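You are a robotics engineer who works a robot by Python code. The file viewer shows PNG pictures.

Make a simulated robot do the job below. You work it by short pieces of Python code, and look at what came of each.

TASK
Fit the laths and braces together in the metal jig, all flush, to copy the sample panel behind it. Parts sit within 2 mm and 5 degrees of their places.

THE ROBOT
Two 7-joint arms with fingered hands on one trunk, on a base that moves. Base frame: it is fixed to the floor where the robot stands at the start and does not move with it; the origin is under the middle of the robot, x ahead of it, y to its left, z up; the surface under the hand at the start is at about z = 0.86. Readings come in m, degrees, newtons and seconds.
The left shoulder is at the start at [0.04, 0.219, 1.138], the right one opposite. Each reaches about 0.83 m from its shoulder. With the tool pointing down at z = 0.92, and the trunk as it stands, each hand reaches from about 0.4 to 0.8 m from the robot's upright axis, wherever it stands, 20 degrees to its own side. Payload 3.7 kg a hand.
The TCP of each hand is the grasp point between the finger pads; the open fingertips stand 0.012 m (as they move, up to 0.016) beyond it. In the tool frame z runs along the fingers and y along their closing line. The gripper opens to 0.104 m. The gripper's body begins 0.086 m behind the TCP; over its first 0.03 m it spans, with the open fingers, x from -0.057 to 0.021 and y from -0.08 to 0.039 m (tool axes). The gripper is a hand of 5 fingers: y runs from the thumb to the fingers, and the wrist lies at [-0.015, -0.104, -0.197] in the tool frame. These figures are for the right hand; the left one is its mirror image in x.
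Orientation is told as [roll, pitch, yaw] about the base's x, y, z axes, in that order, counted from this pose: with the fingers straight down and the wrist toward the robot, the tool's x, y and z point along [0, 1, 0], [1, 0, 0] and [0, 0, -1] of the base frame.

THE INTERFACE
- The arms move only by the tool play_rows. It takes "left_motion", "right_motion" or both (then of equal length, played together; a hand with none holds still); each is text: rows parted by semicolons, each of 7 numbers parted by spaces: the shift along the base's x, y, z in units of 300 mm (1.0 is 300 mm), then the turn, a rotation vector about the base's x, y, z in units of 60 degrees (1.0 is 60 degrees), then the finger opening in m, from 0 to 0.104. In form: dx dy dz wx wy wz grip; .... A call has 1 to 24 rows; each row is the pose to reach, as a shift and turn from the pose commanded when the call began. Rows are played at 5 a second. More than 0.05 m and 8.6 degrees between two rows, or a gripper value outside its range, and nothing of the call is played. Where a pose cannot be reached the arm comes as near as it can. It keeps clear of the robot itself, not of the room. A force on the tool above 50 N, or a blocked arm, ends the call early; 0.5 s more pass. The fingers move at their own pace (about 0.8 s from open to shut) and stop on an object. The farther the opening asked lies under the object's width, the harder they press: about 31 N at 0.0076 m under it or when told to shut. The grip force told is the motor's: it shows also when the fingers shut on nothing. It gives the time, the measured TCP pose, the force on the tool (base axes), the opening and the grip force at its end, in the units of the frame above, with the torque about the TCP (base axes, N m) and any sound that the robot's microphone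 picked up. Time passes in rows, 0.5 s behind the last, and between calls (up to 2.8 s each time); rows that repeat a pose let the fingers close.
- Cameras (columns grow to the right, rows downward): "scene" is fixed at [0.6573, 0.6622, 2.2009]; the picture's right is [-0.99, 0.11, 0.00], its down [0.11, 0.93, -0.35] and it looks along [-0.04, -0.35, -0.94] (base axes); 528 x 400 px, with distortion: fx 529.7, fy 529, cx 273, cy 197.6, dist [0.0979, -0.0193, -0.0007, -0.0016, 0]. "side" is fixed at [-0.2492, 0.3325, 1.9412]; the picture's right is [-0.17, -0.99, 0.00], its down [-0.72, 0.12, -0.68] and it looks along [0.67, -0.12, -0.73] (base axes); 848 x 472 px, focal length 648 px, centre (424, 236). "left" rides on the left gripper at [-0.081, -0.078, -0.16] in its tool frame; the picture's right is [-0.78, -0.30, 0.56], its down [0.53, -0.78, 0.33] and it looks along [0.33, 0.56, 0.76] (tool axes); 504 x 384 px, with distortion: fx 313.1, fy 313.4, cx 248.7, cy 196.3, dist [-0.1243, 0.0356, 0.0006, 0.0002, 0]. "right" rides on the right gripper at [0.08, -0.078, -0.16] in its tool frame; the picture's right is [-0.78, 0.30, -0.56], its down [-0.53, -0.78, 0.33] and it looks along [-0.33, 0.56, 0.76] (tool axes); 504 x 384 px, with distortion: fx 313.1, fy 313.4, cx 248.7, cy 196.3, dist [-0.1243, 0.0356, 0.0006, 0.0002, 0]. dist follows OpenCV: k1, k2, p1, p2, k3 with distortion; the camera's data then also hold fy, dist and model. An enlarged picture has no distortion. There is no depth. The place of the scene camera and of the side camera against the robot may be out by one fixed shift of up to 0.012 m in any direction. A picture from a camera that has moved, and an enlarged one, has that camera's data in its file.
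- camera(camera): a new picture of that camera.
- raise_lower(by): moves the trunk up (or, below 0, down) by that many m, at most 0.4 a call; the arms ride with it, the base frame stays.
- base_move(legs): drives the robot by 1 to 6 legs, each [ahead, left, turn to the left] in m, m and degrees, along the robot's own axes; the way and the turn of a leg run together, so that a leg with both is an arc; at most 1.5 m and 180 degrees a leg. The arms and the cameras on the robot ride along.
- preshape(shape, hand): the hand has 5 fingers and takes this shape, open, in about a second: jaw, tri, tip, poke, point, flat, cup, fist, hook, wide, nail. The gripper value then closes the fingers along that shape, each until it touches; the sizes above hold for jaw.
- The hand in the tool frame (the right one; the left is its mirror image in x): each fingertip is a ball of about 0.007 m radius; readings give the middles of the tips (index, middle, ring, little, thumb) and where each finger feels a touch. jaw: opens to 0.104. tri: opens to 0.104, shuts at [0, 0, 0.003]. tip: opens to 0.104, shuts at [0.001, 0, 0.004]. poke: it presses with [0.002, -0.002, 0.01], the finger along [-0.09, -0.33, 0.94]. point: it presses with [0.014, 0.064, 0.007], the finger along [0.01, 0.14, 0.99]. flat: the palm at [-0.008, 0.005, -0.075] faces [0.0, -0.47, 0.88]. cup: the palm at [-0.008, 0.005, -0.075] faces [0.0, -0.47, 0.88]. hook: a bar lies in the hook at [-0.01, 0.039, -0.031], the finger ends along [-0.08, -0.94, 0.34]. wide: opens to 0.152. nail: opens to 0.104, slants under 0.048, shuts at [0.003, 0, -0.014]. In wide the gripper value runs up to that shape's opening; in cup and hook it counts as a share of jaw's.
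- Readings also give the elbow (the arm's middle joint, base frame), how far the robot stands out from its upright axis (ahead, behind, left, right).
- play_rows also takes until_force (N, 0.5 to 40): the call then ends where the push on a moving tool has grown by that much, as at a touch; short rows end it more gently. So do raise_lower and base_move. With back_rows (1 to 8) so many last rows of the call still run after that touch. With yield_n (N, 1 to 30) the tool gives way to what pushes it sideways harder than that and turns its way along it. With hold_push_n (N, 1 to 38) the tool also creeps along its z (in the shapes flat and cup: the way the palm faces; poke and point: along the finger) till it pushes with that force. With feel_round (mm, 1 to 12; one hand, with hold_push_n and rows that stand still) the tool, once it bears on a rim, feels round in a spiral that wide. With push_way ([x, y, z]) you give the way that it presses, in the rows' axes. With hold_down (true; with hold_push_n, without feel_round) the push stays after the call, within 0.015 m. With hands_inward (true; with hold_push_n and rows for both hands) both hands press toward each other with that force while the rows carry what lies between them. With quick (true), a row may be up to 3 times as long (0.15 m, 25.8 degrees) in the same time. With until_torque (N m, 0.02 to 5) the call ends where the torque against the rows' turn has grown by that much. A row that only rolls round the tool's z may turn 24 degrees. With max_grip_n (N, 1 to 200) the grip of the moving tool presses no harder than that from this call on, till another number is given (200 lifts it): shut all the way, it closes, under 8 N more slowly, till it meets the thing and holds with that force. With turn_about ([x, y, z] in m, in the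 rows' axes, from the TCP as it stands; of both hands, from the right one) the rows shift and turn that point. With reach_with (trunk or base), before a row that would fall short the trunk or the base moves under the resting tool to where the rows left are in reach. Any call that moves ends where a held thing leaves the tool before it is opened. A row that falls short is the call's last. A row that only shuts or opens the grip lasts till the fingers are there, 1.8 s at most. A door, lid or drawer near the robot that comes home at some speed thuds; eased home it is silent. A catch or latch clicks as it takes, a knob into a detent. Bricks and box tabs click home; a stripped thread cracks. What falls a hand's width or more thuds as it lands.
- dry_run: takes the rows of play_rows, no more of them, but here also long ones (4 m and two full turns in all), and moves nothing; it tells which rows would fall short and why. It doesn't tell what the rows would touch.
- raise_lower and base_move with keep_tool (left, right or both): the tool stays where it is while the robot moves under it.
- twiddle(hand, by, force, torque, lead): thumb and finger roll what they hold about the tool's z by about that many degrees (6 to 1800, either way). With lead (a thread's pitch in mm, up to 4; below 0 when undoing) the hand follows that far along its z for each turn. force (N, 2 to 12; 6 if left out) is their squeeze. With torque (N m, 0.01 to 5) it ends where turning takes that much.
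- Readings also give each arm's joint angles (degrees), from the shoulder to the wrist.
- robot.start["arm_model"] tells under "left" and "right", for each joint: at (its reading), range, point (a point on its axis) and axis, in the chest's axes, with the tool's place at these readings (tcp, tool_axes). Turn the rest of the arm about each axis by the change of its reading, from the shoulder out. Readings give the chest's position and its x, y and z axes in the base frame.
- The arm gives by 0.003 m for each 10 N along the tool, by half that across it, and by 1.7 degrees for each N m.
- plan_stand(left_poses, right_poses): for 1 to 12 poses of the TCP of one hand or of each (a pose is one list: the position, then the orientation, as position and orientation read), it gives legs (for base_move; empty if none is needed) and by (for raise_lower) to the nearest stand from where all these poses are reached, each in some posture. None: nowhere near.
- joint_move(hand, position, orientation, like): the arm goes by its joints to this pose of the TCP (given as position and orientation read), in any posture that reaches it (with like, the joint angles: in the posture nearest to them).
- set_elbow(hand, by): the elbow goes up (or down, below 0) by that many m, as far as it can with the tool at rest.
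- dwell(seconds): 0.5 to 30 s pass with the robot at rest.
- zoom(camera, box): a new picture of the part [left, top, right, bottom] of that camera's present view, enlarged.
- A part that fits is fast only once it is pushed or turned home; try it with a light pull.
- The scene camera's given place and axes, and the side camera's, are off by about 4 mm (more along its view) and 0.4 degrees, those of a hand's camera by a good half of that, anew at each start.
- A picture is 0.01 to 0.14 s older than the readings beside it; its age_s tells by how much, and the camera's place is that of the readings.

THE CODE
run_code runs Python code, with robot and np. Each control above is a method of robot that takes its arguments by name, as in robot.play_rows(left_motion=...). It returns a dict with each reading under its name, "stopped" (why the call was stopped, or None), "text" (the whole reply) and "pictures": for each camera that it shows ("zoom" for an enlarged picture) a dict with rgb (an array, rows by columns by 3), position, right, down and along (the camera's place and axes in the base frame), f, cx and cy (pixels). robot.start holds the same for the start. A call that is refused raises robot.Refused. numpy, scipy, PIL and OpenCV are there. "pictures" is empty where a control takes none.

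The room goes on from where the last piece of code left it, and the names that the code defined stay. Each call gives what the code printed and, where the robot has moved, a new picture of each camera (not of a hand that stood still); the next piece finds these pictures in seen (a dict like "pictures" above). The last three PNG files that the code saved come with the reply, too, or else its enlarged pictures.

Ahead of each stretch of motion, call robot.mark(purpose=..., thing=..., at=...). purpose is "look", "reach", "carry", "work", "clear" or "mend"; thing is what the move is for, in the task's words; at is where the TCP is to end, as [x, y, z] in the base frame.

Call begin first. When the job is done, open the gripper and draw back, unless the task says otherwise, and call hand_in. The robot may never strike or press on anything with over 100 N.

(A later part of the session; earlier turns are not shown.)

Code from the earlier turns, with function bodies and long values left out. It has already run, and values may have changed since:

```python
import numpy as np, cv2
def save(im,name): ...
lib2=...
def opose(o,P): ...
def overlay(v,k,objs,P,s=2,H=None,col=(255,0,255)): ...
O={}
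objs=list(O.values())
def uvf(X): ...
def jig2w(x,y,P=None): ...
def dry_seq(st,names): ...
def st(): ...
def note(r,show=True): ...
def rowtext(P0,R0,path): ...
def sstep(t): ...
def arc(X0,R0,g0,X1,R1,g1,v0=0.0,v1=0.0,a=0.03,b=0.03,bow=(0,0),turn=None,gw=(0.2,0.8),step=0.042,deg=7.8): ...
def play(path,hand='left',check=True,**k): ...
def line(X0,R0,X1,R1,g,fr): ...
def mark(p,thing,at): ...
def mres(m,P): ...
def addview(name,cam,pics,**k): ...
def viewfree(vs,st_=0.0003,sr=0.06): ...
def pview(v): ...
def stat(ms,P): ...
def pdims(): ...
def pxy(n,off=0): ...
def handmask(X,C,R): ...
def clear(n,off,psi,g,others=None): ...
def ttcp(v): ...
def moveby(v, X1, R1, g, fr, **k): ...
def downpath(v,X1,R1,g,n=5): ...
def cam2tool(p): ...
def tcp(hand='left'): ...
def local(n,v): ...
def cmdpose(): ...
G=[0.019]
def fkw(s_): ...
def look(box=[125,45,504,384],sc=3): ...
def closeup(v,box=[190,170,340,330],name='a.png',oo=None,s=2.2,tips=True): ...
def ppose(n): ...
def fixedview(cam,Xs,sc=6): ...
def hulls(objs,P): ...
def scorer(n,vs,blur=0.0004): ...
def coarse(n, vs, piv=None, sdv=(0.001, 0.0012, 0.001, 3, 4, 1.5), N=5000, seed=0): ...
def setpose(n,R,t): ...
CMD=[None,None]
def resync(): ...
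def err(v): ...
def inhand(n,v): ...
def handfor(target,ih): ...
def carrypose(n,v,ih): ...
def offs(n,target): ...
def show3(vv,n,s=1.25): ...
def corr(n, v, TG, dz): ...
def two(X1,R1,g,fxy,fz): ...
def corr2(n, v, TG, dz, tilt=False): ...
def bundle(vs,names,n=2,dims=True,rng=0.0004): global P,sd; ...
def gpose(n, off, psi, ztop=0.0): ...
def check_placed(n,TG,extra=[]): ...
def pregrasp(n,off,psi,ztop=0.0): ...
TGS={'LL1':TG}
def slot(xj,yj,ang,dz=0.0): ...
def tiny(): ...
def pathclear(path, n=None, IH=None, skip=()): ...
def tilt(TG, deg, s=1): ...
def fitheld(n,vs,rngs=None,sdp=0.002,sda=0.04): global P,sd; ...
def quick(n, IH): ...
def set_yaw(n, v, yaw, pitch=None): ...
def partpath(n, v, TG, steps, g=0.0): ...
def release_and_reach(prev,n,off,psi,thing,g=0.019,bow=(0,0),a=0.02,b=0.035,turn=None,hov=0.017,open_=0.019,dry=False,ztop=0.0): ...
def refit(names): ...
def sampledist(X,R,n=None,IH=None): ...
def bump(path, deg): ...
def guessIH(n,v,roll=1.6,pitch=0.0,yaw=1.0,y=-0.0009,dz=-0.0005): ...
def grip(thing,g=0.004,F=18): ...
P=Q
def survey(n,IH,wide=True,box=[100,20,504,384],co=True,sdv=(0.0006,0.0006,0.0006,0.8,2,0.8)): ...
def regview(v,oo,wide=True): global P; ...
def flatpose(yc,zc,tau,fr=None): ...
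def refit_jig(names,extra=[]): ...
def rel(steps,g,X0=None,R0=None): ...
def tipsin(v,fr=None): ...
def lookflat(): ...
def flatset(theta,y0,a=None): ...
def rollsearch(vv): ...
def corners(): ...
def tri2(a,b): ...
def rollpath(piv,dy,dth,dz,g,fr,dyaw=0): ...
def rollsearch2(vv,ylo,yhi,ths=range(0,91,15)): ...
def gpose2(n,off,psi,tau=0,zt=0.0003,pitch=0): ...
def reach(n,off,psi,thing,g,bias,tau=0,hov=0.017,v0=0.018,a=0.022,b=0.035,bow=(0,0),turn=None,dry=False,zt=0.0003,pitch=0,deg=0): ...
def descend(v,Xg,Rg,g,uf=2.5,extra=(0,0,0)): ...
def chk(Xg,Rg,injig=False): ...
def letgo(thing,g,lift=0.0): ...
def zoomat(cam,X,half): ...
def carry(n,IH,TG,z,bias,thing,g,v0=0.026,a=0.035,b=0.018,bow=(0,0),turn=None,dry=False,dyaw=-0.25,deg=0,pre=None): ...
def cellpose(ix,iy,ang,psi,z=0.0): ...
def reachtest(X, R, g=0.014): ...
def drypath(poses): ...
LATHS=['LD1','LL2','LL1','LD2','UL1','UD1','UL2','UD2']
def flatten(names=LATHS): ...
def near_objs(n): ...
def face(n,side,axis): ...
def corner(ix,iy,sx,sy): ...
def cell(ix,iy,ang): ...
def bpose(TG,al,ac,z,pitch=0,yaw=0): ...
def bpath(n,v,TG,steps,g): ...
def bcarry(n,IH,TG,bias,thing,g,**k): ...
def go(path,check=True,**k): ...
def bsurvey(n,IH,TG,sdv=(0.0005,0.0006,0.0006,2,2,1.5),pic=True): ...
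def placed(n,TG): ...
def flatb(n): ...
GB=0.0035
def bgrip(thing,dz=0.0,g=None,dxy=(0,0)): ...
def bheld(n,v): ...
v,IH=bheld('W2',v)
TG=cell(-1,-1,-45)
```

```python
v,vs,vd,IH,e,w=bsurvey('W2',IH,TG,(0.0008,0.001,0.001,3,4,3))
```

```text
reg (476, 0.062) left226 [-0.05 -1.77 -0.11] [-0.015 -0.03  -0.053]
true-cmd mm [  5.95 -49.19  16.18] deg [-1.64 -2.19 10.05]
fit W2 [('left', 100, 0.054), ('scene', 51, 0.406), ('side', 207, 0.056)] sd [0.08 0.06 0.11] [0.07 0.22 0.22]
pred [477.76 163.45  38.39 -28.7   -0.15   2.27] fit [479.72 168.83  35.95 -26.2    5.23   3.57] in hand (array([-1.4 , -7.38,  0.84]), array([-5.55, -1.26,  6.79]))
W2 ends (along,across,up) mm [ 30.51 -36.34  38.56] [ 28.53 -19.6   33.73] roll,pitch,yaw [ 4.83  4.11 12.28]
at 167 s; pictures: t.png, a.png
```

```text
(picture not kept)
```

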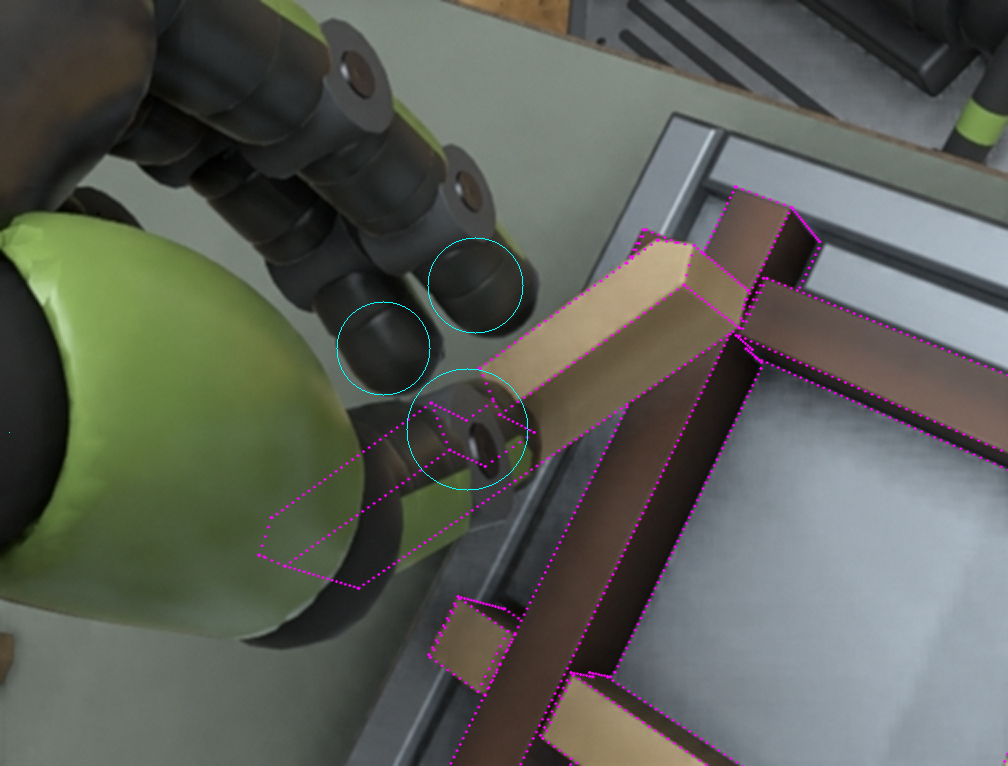

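```python
CMD[0],CMD[1]=tcp(); resync(); err(v)
path,IH=bpath('W2',v,TG,[(-1.5,0,23,5)],GB); X1,R1=path[0][:2]
X1=X1+[0,0.0005,0]
fr=[sstep(t_) for t_ in np.linspace(0,1,7)[1:]]
path=two(X1,R1,GB,fr,[f**1.6 for f in fr])
pathclear(path,'W2',IH)
mark('carry','light brace',handfor(TG,IH)[0]); go(path)
```

```text
resync [-0.4703  1.3754 -1.3221]
true-cmd mm [ 0.42 -3.15  1.21] deg [-0.02 -0.03 -0.05]
clear LL2:15 LL2:13 LL2:10 LL2:6 LL2:2 LL2:1
t 168.2 stop None pos [0.4704, 0.2055, 0.9248] [-5.7, -7.4, -133.4] F [0.0, -0.6, -0.2] w 0.0022 grip 0.0 q [58.0, 85.7, -60.4, 91.2, 127.1, -110.0, -107.5] chest [0.0996, -0.1543, 1.1321]
   | left_touch: [-, -, -, -, [0.0004, -0.0104, 0.0028]]
at 168 s; pictures: scene, left, side
```

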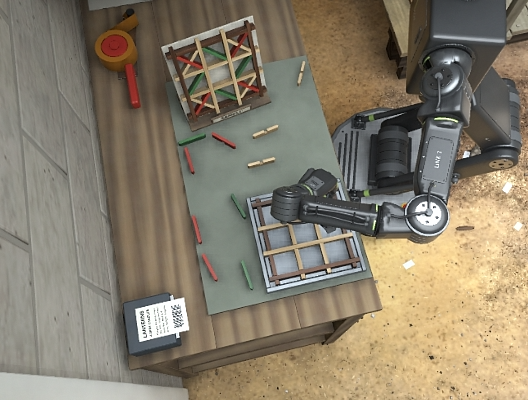

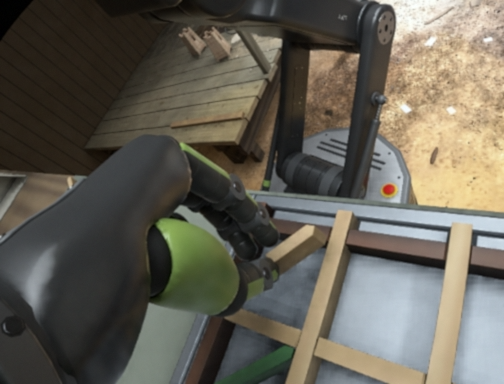

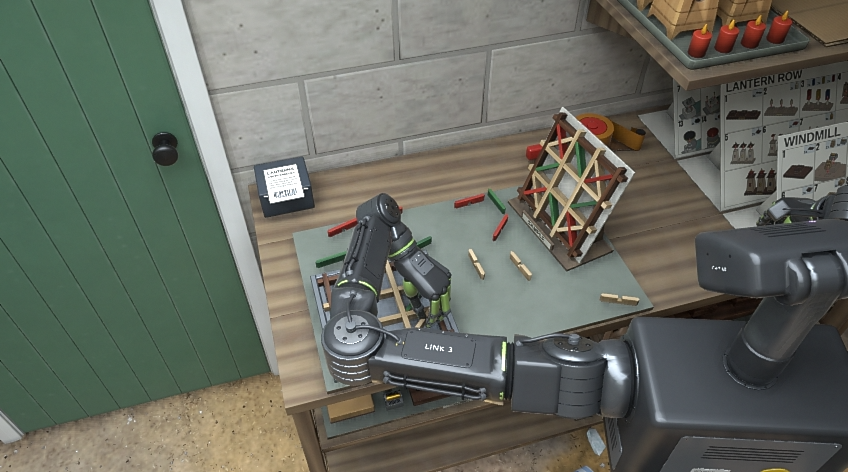

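```python
v,vs,vd,IH,e,w=bsurvey('W2',IH,TG,(0.0008,0.001,0.001,3,4,3))
```

```text
reg (434, 0.052) left229 [-0.61 -2.72  0.38] [-0.017  0.01   0.061]
true-cmd mm [ 0.15 -2.96 -0.62] deg [-0.08  0.23 -0.09]
fit W2 [('left', 100, 0.036), ('scene', 80, 0.411), ('side', 103, 0.097)] sd [0.09 0.1  0.11] [0.13 0.31 0.29]
pred [472.5  210.7   20.95 -38.54  -0.21   5.17] fit [472.46 210.81  20.86 -38.53  -0.41   5.57] in hand (array([-1.38, -7.52,  0.93]), array([-5.59, -0.86,  6.55]))
W2 ends (along,across,up) mm [-2.11  0.41 24.83] [-2.47  0.33 17.28] roll,pitch,yaw [-0.41  5.57 -0.04]
at 168 s; pictures: t.png, a.png
```

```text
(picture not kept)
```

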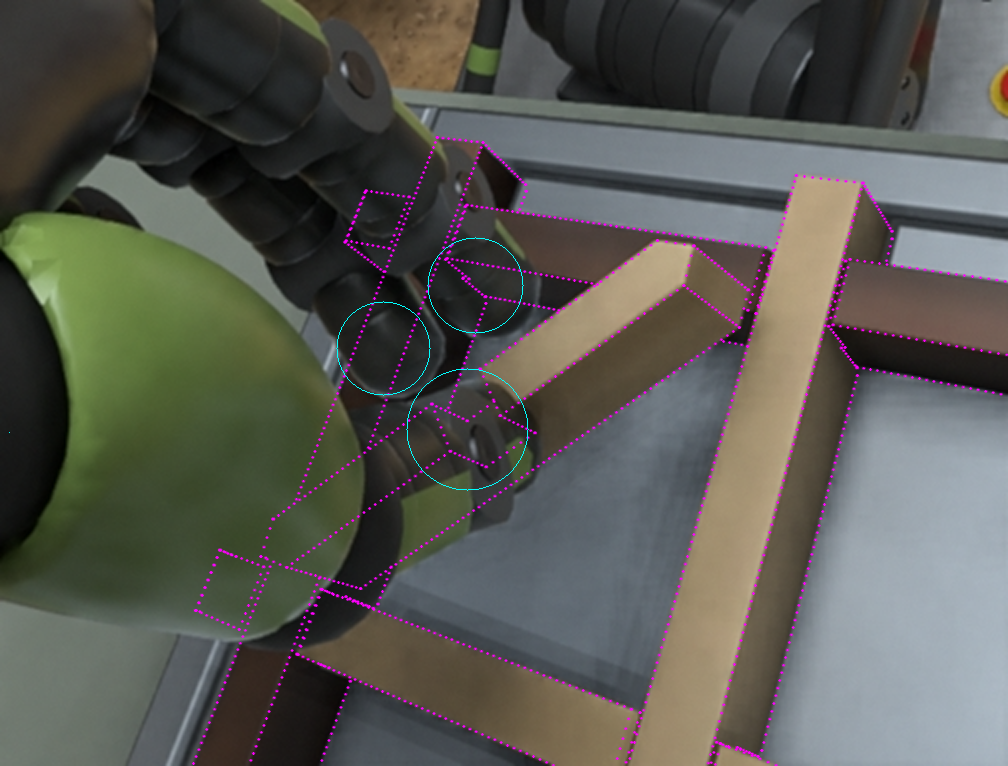

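```python
path,IH=bpath('W2',v,TG,[(-1.5,0,19,5.3),(-0.6,0,17.2,5.3),(0.6,0,16.8,5.3),(1.2,0,16.8,5.3),(1.2,0,16.8,5.3)],GB)
r=go(path,until_force=3)
if r['stopped']: resync()
```

```text
t 170.2 stop None pos [0.4732, 0.2025, 0.9215] [-5.2, -7.1, -133.4] F [0.0, 1.7, -0.1] w 0.0046 grip 0.0 q [57.7, 85.3, -60.4, 91.4, 126.8, -109.1, -107.4] chest [0.0996, -0.1541, 1.1321]
   | left_touch: [-, -, -, -, [-0.0008, -0.0106, 0.0029]]
at 170 s; pictures: scene, left, side
```

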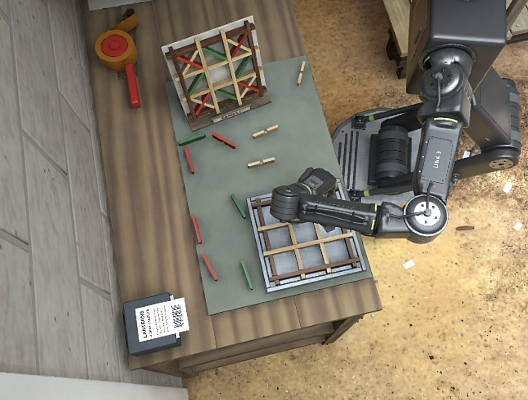

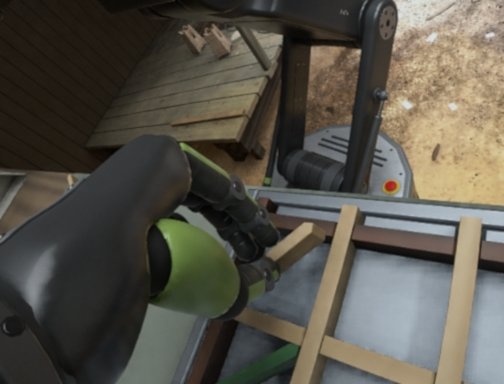

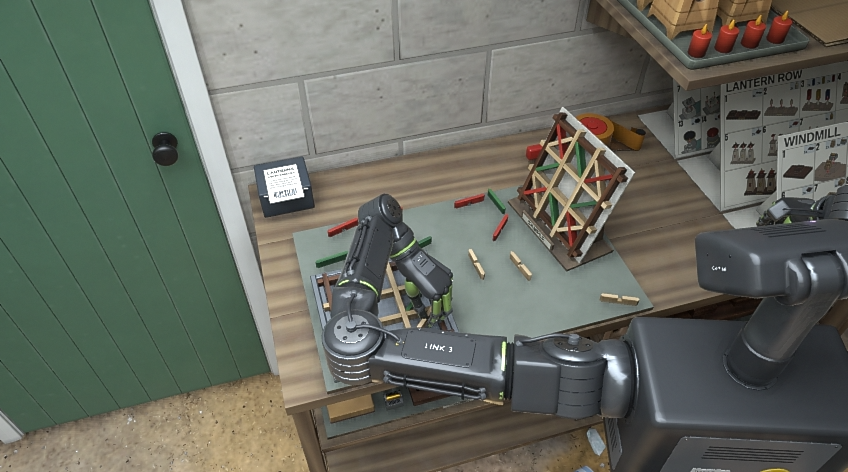

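```python
v,vs,vd,IH,e,w=bsurvey('W2',IH,TG,pic=False)
```

```text
reg (437, 0.057) left232 [ 0.15 -2.45  0.48] [-0.046 -0.027 -0.01 ]
true-cmd mm [ 0.12 -4.19 -0.13] deg [-0.29  0.22 -0.05]
fit W2 [('left', 100, 0.033), ('scene', 61, 0.347), ('side', 109, 0.105)] sd [0.1  0.09 0.11] [0.14 0.31 0.29]
pred [474.94 207.04  17.06 -38.47  -0.16   5.16] fit [473.85 207.68  17.87 -36.57  -2.06   7.65] in hand (array([-2.01, -7.85,  0.22]), array([-7.61,  1.41,  4.18]))
W2 ends (along,across,up) mm [ 1.11 -2.41 23.25] [ 0.38 -0.02 12.9 ] roll,pitch,yaw [-2.18  7.62  1.92]
at 170 s; pictures: t.png
```

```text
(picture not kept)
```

```python
path,IH=bpath('W2',v,TG,[(0.6,-0.4,17.2,6,0.7),(0.6,0.1,16.4,4.6),(0.6,0.1,16.4,4.6)],GB)
r=go(path,until_force=3)
if r['stopped']: resync()
```

```text
t 171.0 stop None pos [0.4721, 0.205, 0.9211] [-2.6, -4.5, -135.7] F [-0.4, 0.8, 0.4] w 0.003 grip 0.0 q [57.4, 87.3, -60.2, 94.2, 125.6, -106.9, -110.5] chest [0.0995, -0.1541, 1.1321]
   | left_touch: [-, -, -, -, [-0.0003, -0.0105, 0.0031]]
at 171 s; pictures: scene, side
```

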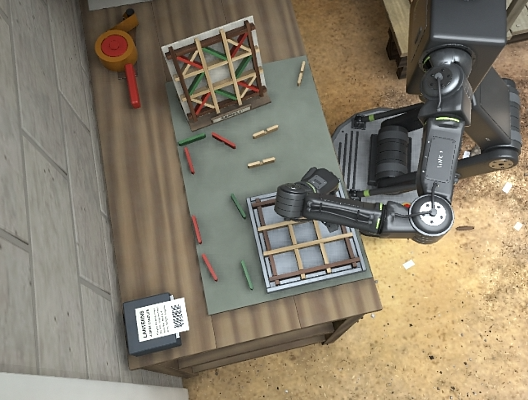

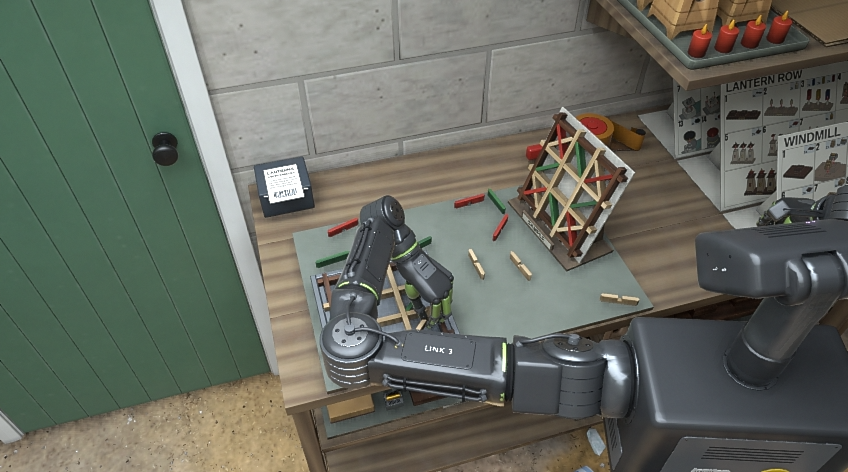

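```python
v,vs,vd,IH,e,w=bsurvey('W2',IH,TG,pic=False)
```

```text
reg (447, 0.06) left235 [-0.18 -2.85  0.12] [ 0.023 -0.057 -0.067]
true-cmd mm [-0.67 -3.84  0.41] deg [-0.13  0.33 -0.17]
fit W2 [('left', 100, 0.053), ('scene', 87, 0.425), ('side', 108, 0.098)] sd [0.09 0.09 0.11] [0.13 0.31 0.26]
pred [473.75 209.2   16.76 -38.61   0.05   4.78] fit [474.22 208.12  16.61 -37.5    0.66   4.33] in hand (array([-1.01, -7.28,  0.35]), array([-8.7 ,  0.88,  4.76]))
W2 ends (along,across,up) mm [ 0.87 -1.33 19.75] [ 0.64  0.05 13.88] roll,pitch,yaw [0.62 4.34 0.99]
at 171 s; pictures: t.png
```

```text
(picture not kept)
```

```python
path,IH=bpath('W2',v,TG,[(0.6,0.15,15.5,4,0.3),(0.6,0.15,13,2.8,0.3),(0.4,0.15,9.5,1.2,0.3),(0.1,0.15,5.5,0,0.3),(0,0.15,2,0,0.3),(0,0.15,0,0,0.3),(0,0.15,0,0,0.3)],GB)
mark('work','light brace',path[-1][0])
r=go(path,until_force=4)
if r['stopped']: resync()
```

```text
t 172.6 stop None pos [0.4695, 0.2081, 0.9038] [1.6, -4.4, -136.9] F [1.2, -0.4, 0.0] w 0.0022 grip 0.1 q [54.9, 89.9, -61.9, 95.0, 126.5, -101.7, -117.7] chest [0.0996, -0.1543, 1.1321]
   | left_touch: [-, -, -, -, [-0.0002, -0.0093, 0.0029]]
at 173 s; pictures: scene, left, side
```

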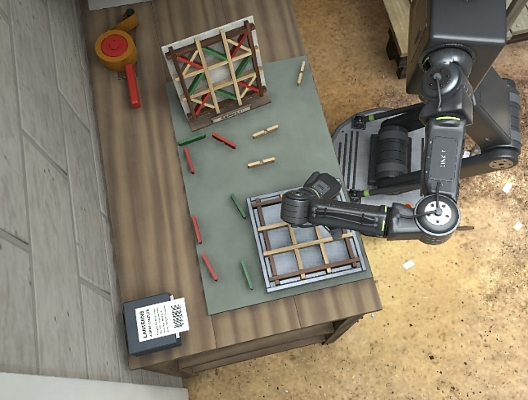

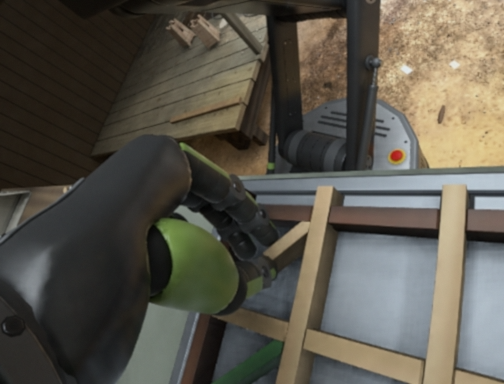

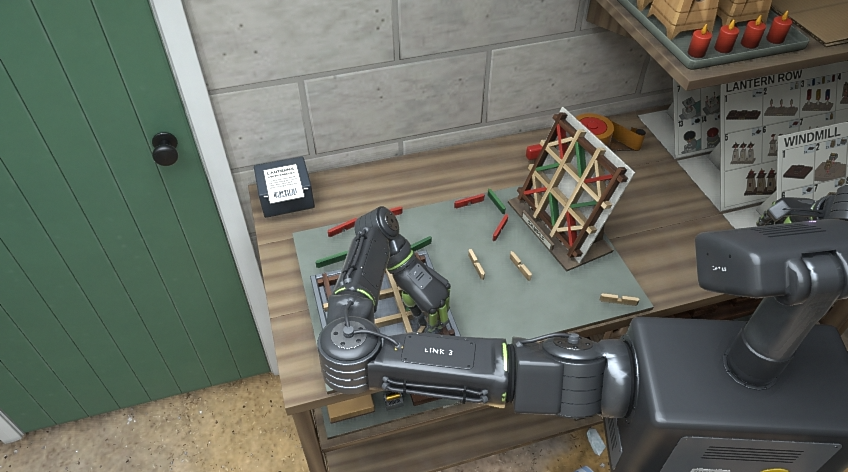

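```python
v,vs,vd,IH,e,w=bsurvey('W2',IH,TG,(0.0006,0.0008,0.001,2,3,3))
def tipsrel(v,TG):
    X,R=ttcp(v); F=np.array(st()['left_fingertips'])[[0,1,4]]; T=(X+F@R.T-TG[1])@TG[0]*1000; print('index, middle, thumb in the slot frame',np.round(T,1).tolist()); return T
tipsrel(v,TG);
```

```text
reg (410, 0.053) left238 [-0.16 -2.8   0.31] [-0.043  0.018 -0.058]
true-cmd mm [-1.12 -2.78  0.69] deg [ 0.08  0.08 -0.22]
fit W2 [('left', 56, 0.105), ('scene', 62, 0.409), ('side', 78, 0.252)] sd [0.21 0.19 0.15] [0.19 0.7  0.43]
pred [473.76 210.33   0.12 -38.24   0.32  -0.07] fit [471.1  210.09  -0.78 -39.95  -1.31   2.51] in hand (array([-1.96, -5.84,  1.36]), array([-7.18,  3.59,  2.82]))
W2 ends (along,across,up) mm [-2.86 -0.03  1.12] [-2.96 -2.05 -2.29] roll,pitch,yaw [-1.28  2.53 -1.46]
index, middle, thumb in the slot frame [[-10.6, -14.9, 15.1], [7.0, -16.9, 15.1], [1.6, 2.3, 15.1]]
at 173 s; pictures: t.png, a.png
```

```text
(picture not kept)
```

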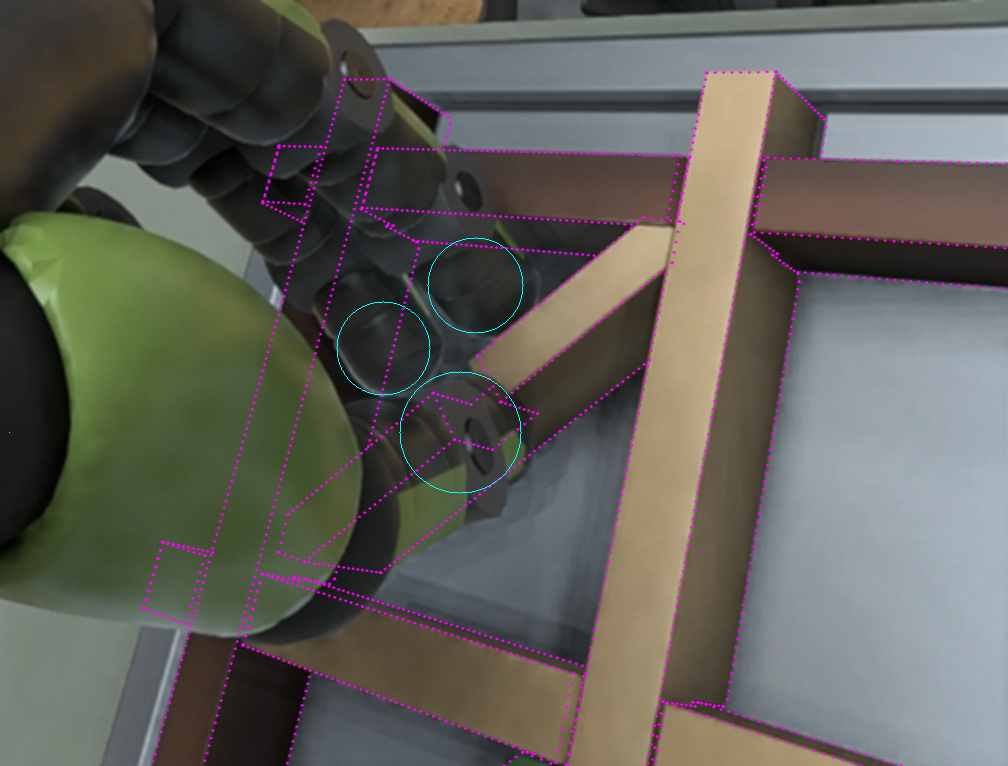

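```python
X0,R0=CMD
path=[(X0+TG[0]@np.array(s)/1000,R0,g_) for s,g_ in[((0,2,-0.3),GB),((0,4,-0.5),GB),((0,5.5,-0.5),GB),((0,6.5,-0.5),0.013),((0,6.5,-0.5),0.013)]]
mark('clear','light brace',path[-1][0])
r=go(path,until_force=9)
if r['stopped']: resync()
print(np.array(st()['left_fingertips'])[[0,1,4]]*1000)
```

```text
t 174.2 stop None pos [0.4755, 0.214, 0.9041] [1.6, -4.4, -136.9] F [1.1, 0.4, -0.9] w 0.0123 grip 0.1 q [55.1, 88.9, -61.5, 92.6, 125.9, -103.1, -118.4] chest [0.0995, -0.1544, 1.1321]
[[ -9.2  14.6   3.9]
 [  9.   12.8   3.6]
 [ -0.3 -15.5   2.8]]
at 174 s; pictures: scene, left, side
```

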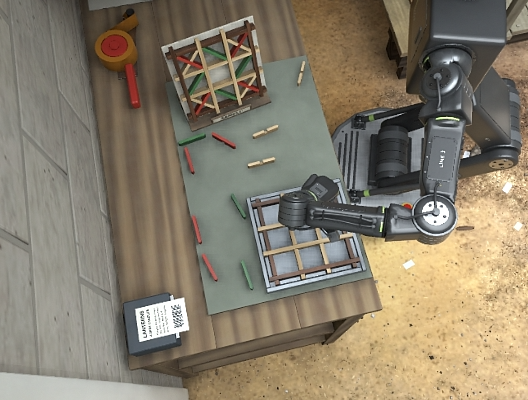

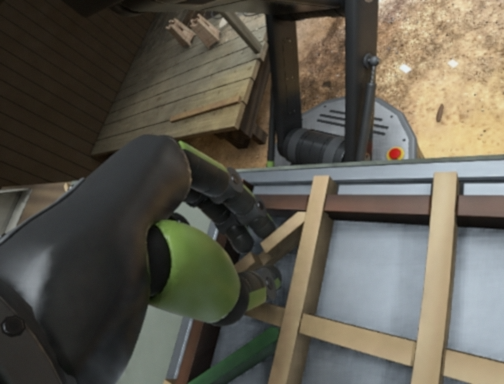

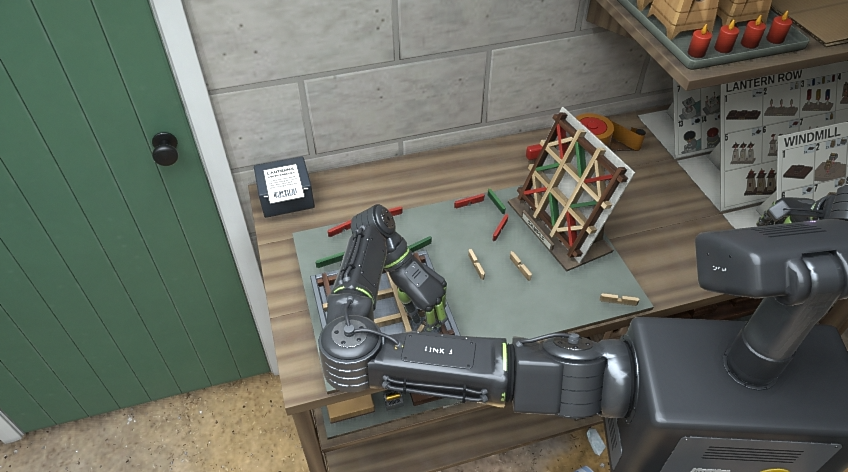

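```python
placed('W2',TG)
v=look([100,20,504,384]); regview(v,[o for o in objs if o['name']!='W2']); err(v); tipsrel(v,TG); tiny()
closeup(v,[170,170,370,340],'a.png',[O[k] for k in ['W2']+LATHS],2)
```

```text
reg (234, 0.054) left241 [-0.48 -0.79  0.61] [0.011 0.001 0.051]
true-cmd mm [ 0.88 -0.74  0.82] deg [-0.02  0.22 -0.12]
index, middle, thumb in the slot frame [[-12.0, -10.7, 15.3], [6.3, -11.5, 16.0], [1.2, 17.8, 14.3]]
at 174 s; pictures: t.png, a.png
```

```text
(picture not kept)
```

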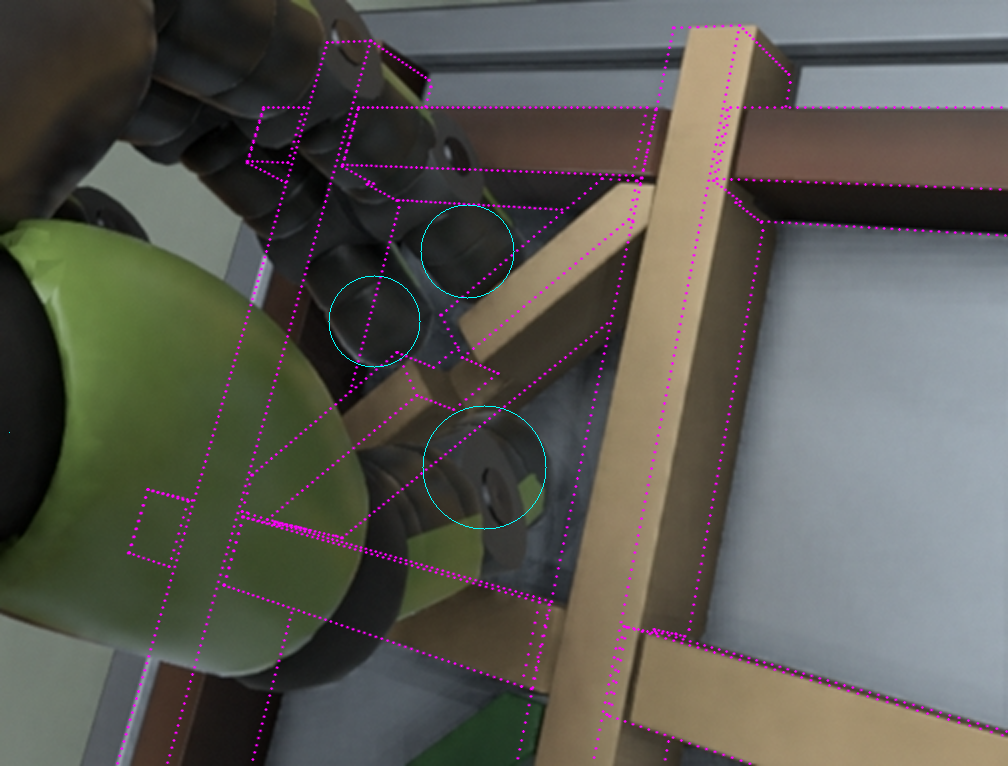

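```python
def jigcheck():
    global P
    zt_=P['z0']+0.02
    vs=fixedview('scene',[[*jig2w(a,b),zt_] for a,b in[(0.08,0.08),(0.08,-0.08),(-0.08,0.08),(-0.08,-0.08)]]); vd=fixedview('side',[[*jig2w(a,b),zt_] for a,b in[(0.08,0.07),(0.08,-0.07),(-0.04,-0.08)]])
    return vs,vd
vs,vd=jigcheck(); tiny()
H=hulls(list(O.values()),P)
ims=[overlay(vs,k,[O[k_] for k_ in['jig']+LATHS+['G4','W2']],P,1.6,H) for k in(0,1)]
save(np.vstack(ims) if isinstance(ims[0],np.ndarray) else ims[0],'a.png')
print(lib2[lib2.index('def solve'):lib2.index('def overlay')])
```

```text
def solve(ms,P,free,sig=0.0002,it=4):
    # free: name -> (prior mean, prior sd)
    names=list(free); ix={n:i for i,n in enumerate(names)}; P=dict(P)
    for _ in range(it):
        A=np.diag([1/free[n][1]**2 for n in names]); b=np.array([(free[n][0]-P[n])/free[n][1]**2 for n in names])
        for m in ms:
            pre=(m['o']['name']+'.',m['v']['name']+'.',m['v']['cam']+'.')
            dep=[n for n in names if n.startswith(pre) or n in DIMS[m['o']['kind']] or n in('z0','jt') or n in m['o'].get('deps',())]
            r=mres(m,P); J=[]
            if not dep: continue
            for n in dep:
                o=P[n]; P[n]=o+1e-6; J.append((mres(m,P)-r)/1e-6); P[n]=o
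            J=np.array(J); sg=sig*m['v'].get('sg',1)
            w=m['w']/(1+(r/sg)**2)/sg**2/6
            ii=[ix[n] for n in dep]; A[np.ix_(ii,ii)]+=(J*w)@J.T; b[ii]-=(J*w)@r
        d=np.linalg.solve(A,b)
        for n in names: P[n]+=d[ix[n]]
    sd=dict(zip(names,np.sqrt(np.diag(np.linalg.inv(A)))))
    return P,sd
at 174 s; pictures: t.png, a.png
```

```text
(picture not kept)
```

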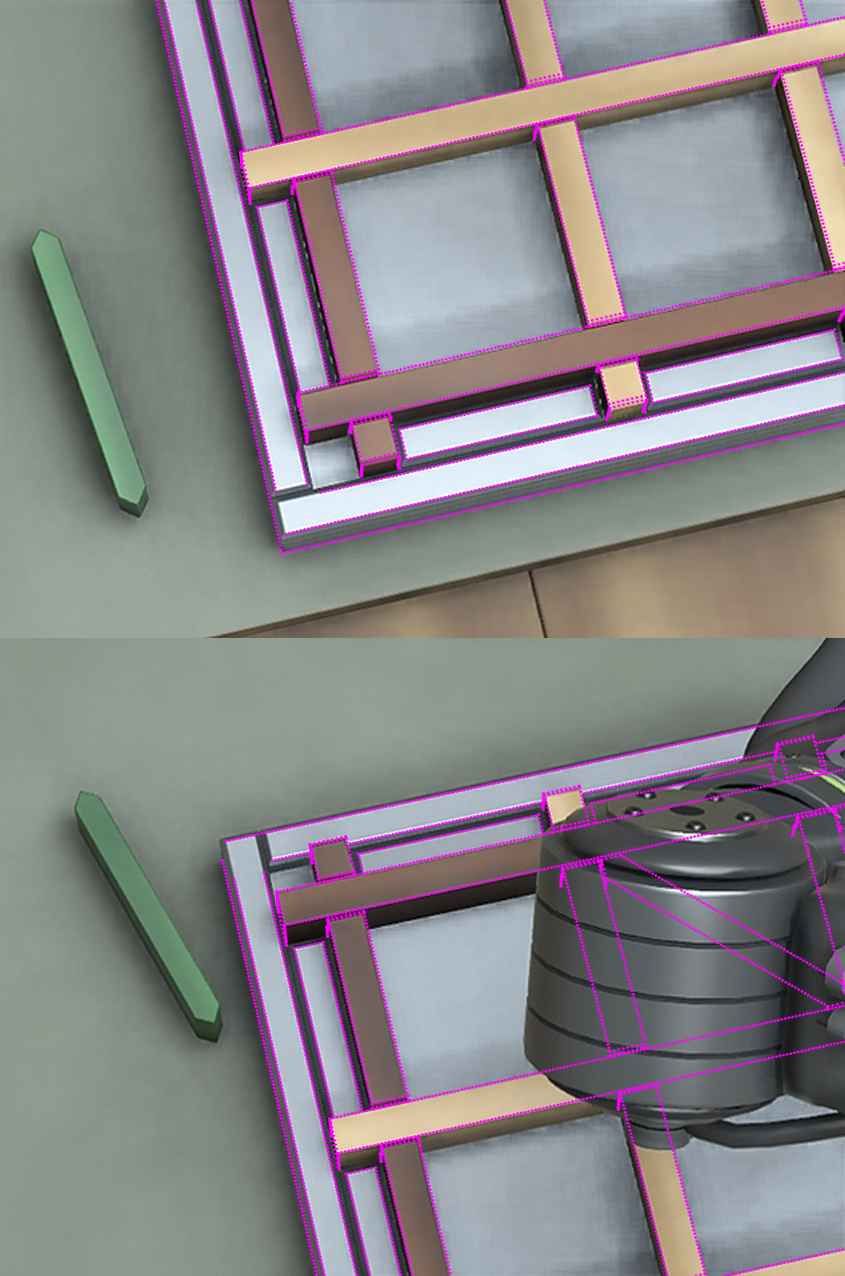

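```python
Xg,Rg=reach('W1',0.016,-82,'light brace',0.017,(1.5,-1.8,1.0),tau=-3,v0=0.018,a=0.018,b=0.03,hov=0.016,zt=0.0003)
```

```text
11 rows
clear W2:-8 W2:4 LL2:12 LL2:15 UD2:17 jig:28 :99 W1:24 W1:19 W1:14 :99
t 177.0 stop None pos [0.638, 0.0724, 0.9053] [-0.1, -3.4, -82.7] F [-0.1, 0.3, -0.6] w 0.0146 grip 0.0 q [63.4, 69.8, -60.8, 86.7, 115.0, -71.2, -60.0] chest [0.1012, -0.1547, 1.1309]
at 177 s; pictures: scene, left, side
```

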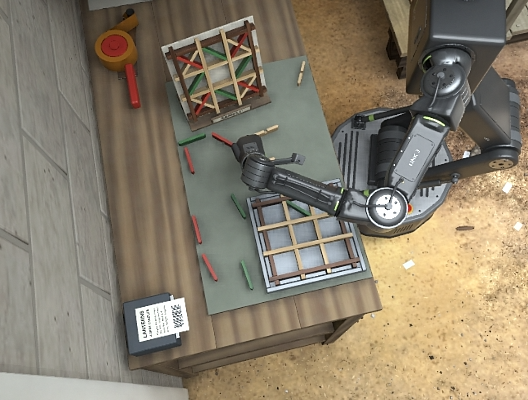

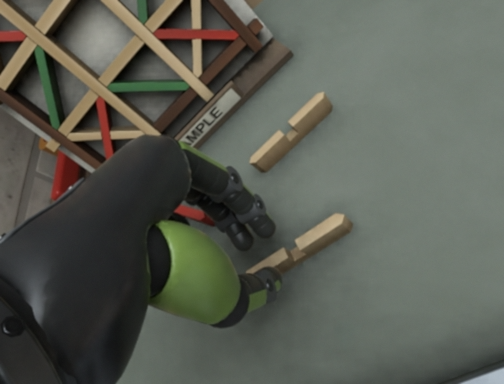

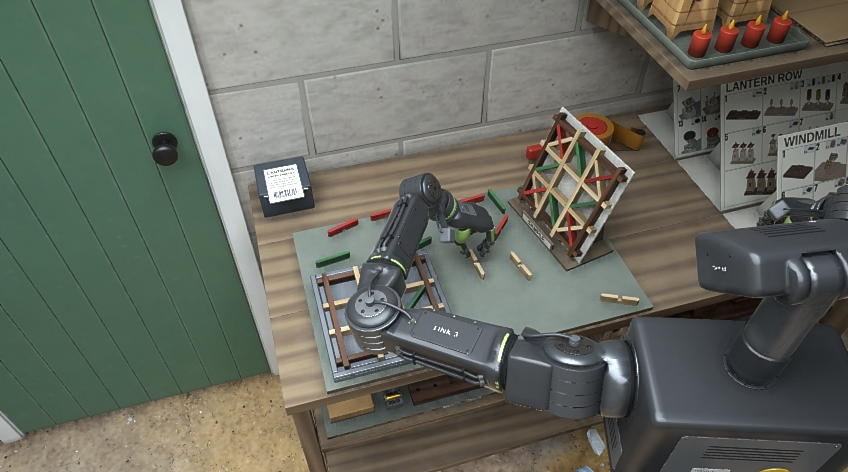

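```python
import io,contextlib
def refit_all(verbose=False):
    names=LATHS+[m for m in TGS if m not in LATHS]
    buf=io.StringIO()
    with contextlib.redirect_stdout(buf): r_=refit_jig(names)
    for l in buf.getvalue().split('\n'):
        if 'ends' in l and (verbose or l[:2] not in('LD','LL','UL','UD')) or (verbose and l): print(l)
    zz={n:np.round([(opose(O[n],P)[1]+opose(O[n],P)[0]@[s*(P['L'] if n in LATHS else P['bL'])/2,0,0])[2]*1000-(P['z0']+P['jt'])*1000 for s in(-1,1)],1).tolist() for n in LATHS}
    print('lath end heights',zz); flatten(); tiny(); return r_
r_=refit_all()
v=chk(Xg,Rg,True)
closeup(v,[180,160,400,350],'a.png',[O[k] for k in['W1']],1.6)
```

```text
G4 ends (along,across,up) mm [0.15 0.81 0.28] [0.15 0.54 0.07] roll,pitch,yaw [ 0.29  0.16 -0.2 ]
W2 ends (along,across,up) mm [0.04 0.33 0.2 ] [ 0.04 -0.52  0.41] roll,pitch,yaw [ 0.05 -0.16 -0.62]
lath end heights {'LD1': [0.2, -0.1], 'LL2': [-0.2, -0.4], 'LL1': [-0.2, -0.5], 'LD2': [-0.1, -0.5], 'UL1': [-0.4, -0.1], 'UD1': [-0.1, -0.2], 'UL2': [-0.0, -0.5], 'UD2': [-0.2, -0.2]}
reg (213, 0.077) left246 [ 2.08 -1.56  0.47] [-0.041 -0.004 -0.001]
true-cmd mm [ 2.66 -2.99 -0.3 ] deg [-0.45  0.2  -0.09]
hand - wanted, tool axes mm [  0.99   2.11 -14.61] deg [-0.42 -0.28  0.38]
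at 177 s; pictures: t.png, a.png
```

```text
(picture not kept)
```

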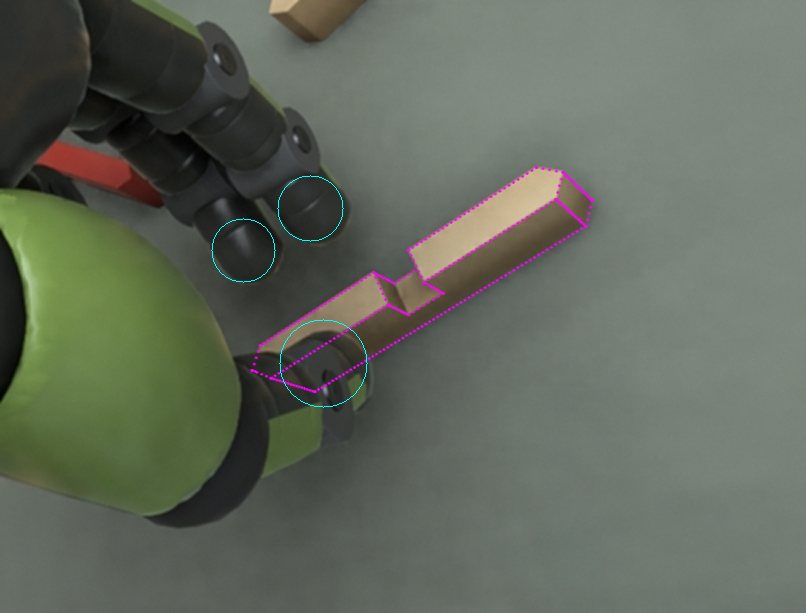

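```python
flatb('G4'); flatb('W2')
descend(v,Xg,Rg,0.017,uf=None);
```

```text
t 178.3 stop None pos [0.6352, 0.074, 0.8929] [0.2, -2.8, -82.4] F [0.3, 0.3, -0.2] w 0.0146 grip 0.0 q [61.7, 70.1, -61.2, 87.5, 114.2, -69.3, -60.3] chest [0.1012, -0.1547, 1.1309]
at 178 s; pictures: scene, left, side
```

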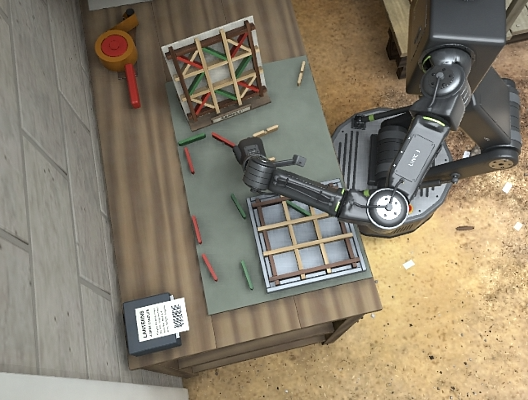

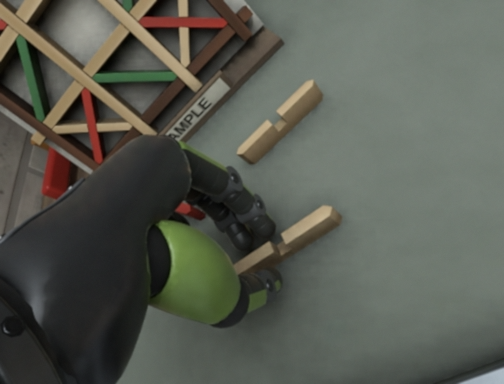

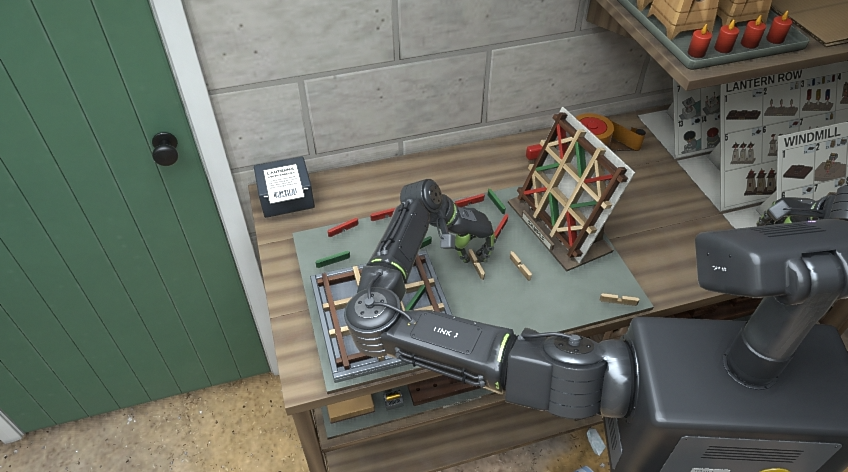

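```python
v=chk(Xg,Rg,True); tipsrel(v,opose(O['W1'],P));
```

```text
reg (220, 0.078) left247 [ 2.12 -1.17  0.54] [-0.047  0.017  0.055]
true-cmd mm [ 1.8  -3.1   0.87] deg [-0.33  0.18 -0.22]
hand - wanted, tool axes mm [-0.87  0.05 -1.18] deg [0.12 0.03 0.13]
index, middle, thumb in the slot frame [[5.1, -15.9, 15.9], [23.5, -17.2, 15.4], [15.2, 14.3, 15.2]]
at 178 s; pictures: t.png
```

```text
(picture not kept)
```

```python
d_=Rg[:,0]*2.2; bgrip('light brace',-1.2,dxy=(d_[0],d_[1]))
```

```text
t 180.1 stop None pos [0.6367, 0.0753, 0.8906] [0.1, -2.8, -82.4] F [0.6, -0.9, -0.1] w 0.004 grip 5.2 q [61.6, 69.7, -61.2, 86.7, 114.2, -69.4, -60.9] chest [0.1013, -0.1547, 1.1309]
   | left_mean force: [0.24, 0.0, -0.12]
   | left_touch: [[-0.0078, 0.0034, 0.0046], [0.0096, 0.0046, 0.003], -, -, [0.0008, -0.0041, 0.0027]]
   | right_mean force: [-0.12, -0.04, -0.02]
[[-7.5  8.3  4.5]
 [ 8.8 10.5  3.7]
 [ 1.3 -9.8  2.9]]
at 180 s; pictures: scene, left, side
```

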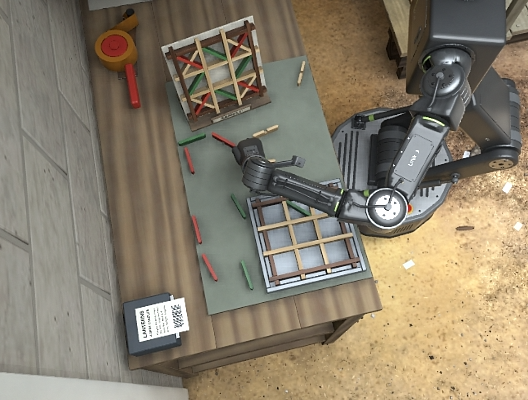

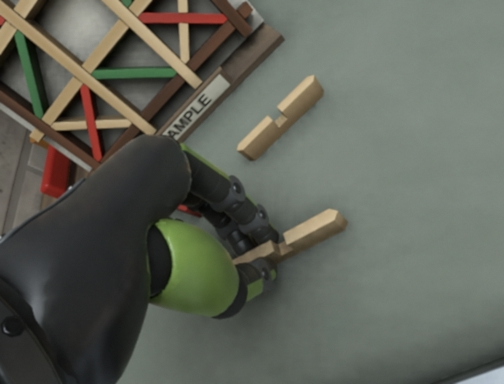

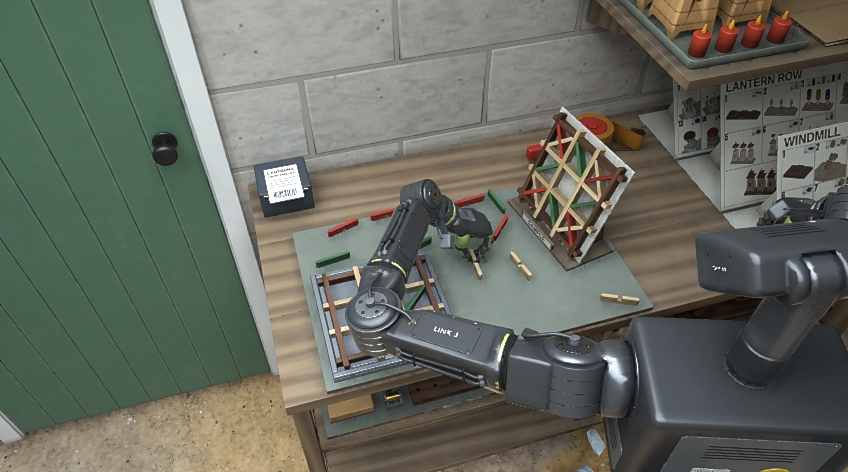

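```python
def bheld(n,v,sh=0.0):
    IH=guessIH(n,v,roll=4,yaw=-1,y=-0.0015,dz=-0.001); IH=(IH[0],IH[1]-[sh,0,0])
    v,vs,vd=survey(n,IH,sdv=(0.0012,0.001,0.001,3,4,1.5)); IH=inhand(n,v); print(np.round(IH[1]*1000,2)); tiny()
    closeup(v,[200,170,370,320],'a.png',[O[n]],1.6); return v,IH
v,IH=bheld('W1',v,0.002)
```

```text
reg (126, 0.112) left248 [ 1.75 -1.28  0.22] [-0.012  0.005  0.026]
true-cmd mm [ 1.96 -2.62 -0.4 ] deg [-0.26  0.24 -0.31]
fit W1 [('left', 150, 0.086), ('scene', 125, 0.26), ('side', 211, 0.051)] sd [0.09 0.07 0.14] [0.1  0.25 0.24]
pred [621.97  71.61 -13.65   8.51   1.2    0.06] fit [621.89  72.98 -11.73   4.19   1.37  -0.77] in hand (array([-17.3 ,  -2.29,  -1.5 ]), array([ 3.37, -0.61,  4.13]))
[-17.04  -3.55  15.89]
at 180 s; pictures: t.png, a.png
```

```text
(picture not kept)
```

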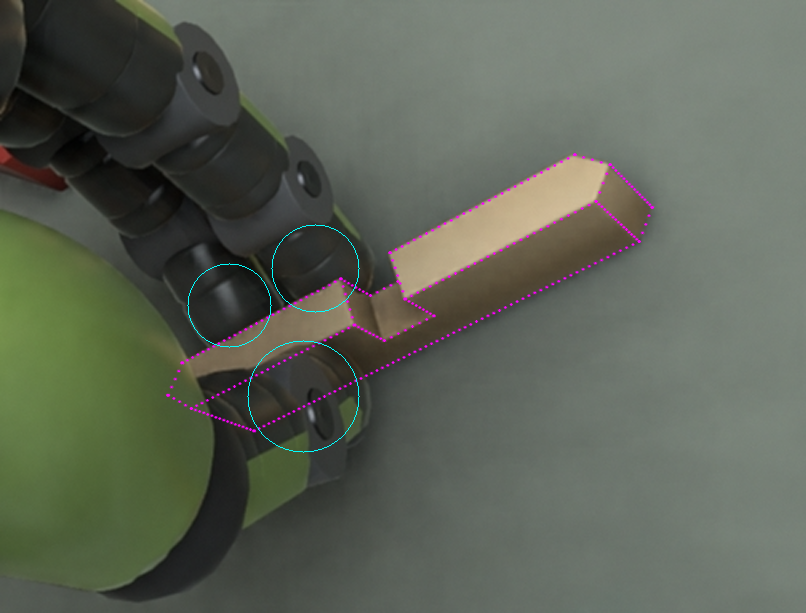

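```python
TG=cell(-1,1,45); TGS['W1']=TG
bcarry('W1',IH,TG,(1.5,-0.8,0.8),'light brace',GB,v0=0.018,a=0.04,b=0.02)
```

```text
diagonal 79.09 play +- 0.68 centre off nominal [0.01 0.11]
12 rows
clear :99 :99 :99 jig:30 UD2:18 UD2:18 UL2:19 LL2:19 LL2:15 LL2:12 LL2:8 LL2:1
t 183.7 stop None pos [0.4698, 0.3536, 0.923] [-5.9, -3.7, -35.4] F [-0.2, -0.8, -0.1] w 0.0049 grip 7.6 q [63.1, 120.0, -84.4, 92.4, 145.6, -55.7, -69.3] chest [0.1008, -0.154, 1.1329]
   | left_touch: [[-0.0084, 0.0039, 0.0038], [0.0083, 0.004, 0.0032], -, -, [-0.0001, -0.0035, 0.0027]]
at 184 s; pictures: scene, left, side
```

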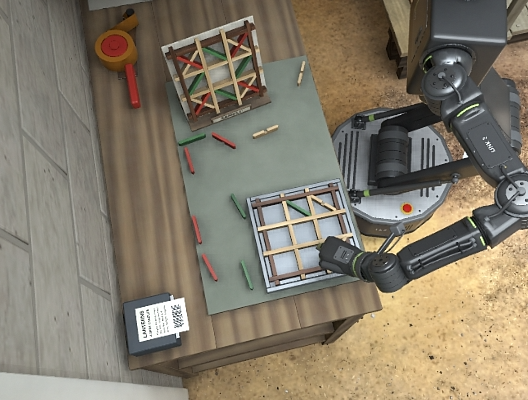

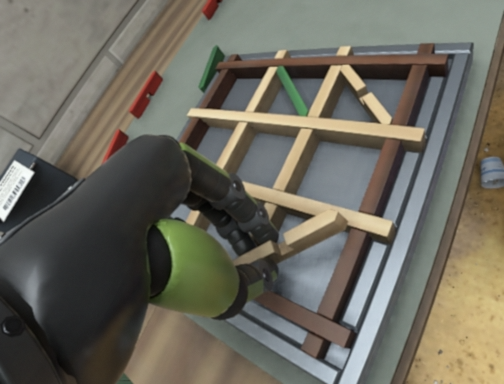

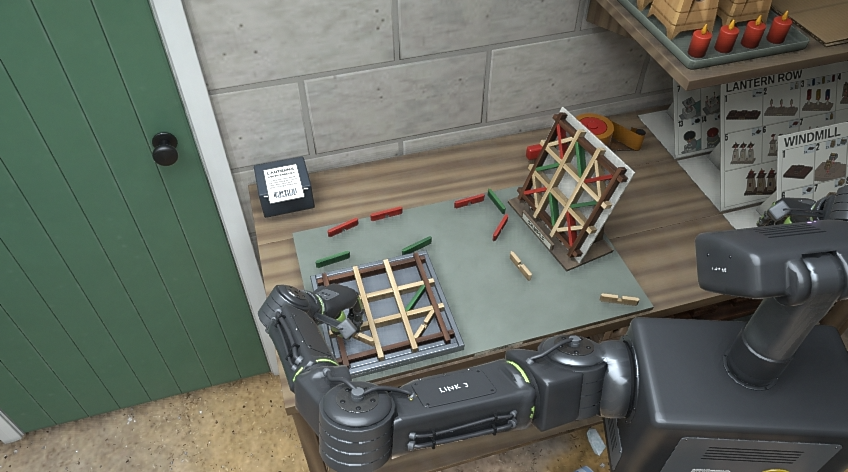

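```python
v,vs,vd,IH,e,w=bsurvey('W1',IH,TG,(0.0008,0.001,0.001,3,4,3))
```

```text
reg (1393, 0.073) left251 [ 1.99 -0.04 -0.88] [ 0.003  0.037 -0.01 ]
true-cmd mm [ 2.05 -0.1   0.72] deg [-0.13 -0.01 -0.24]
fit W1 [('left', 164, 0.144), ('scene', 50, 0.165), ('side', 169, 0.103)] sd [0.1  0.1  0.19] [0.16 0.26 0.35]
pred [458.1  340.3   22.75  50.78  -0.09   5.09] fit [457.89 340.3   23.46  50.41  -1.98   5.45] in hand (array([-17.35,  -2.97,  -2.23]), array([ 3.8 , -0.22,  2.3 ]))
W1 ends (along,across,up) mm [-0.57  0.96 27.35] [-0.93 -0.34 19.96] roll,pitch,yaw [-1.94  5.46 -0.87]
at 184 s; pictures: t.png, a.png
```

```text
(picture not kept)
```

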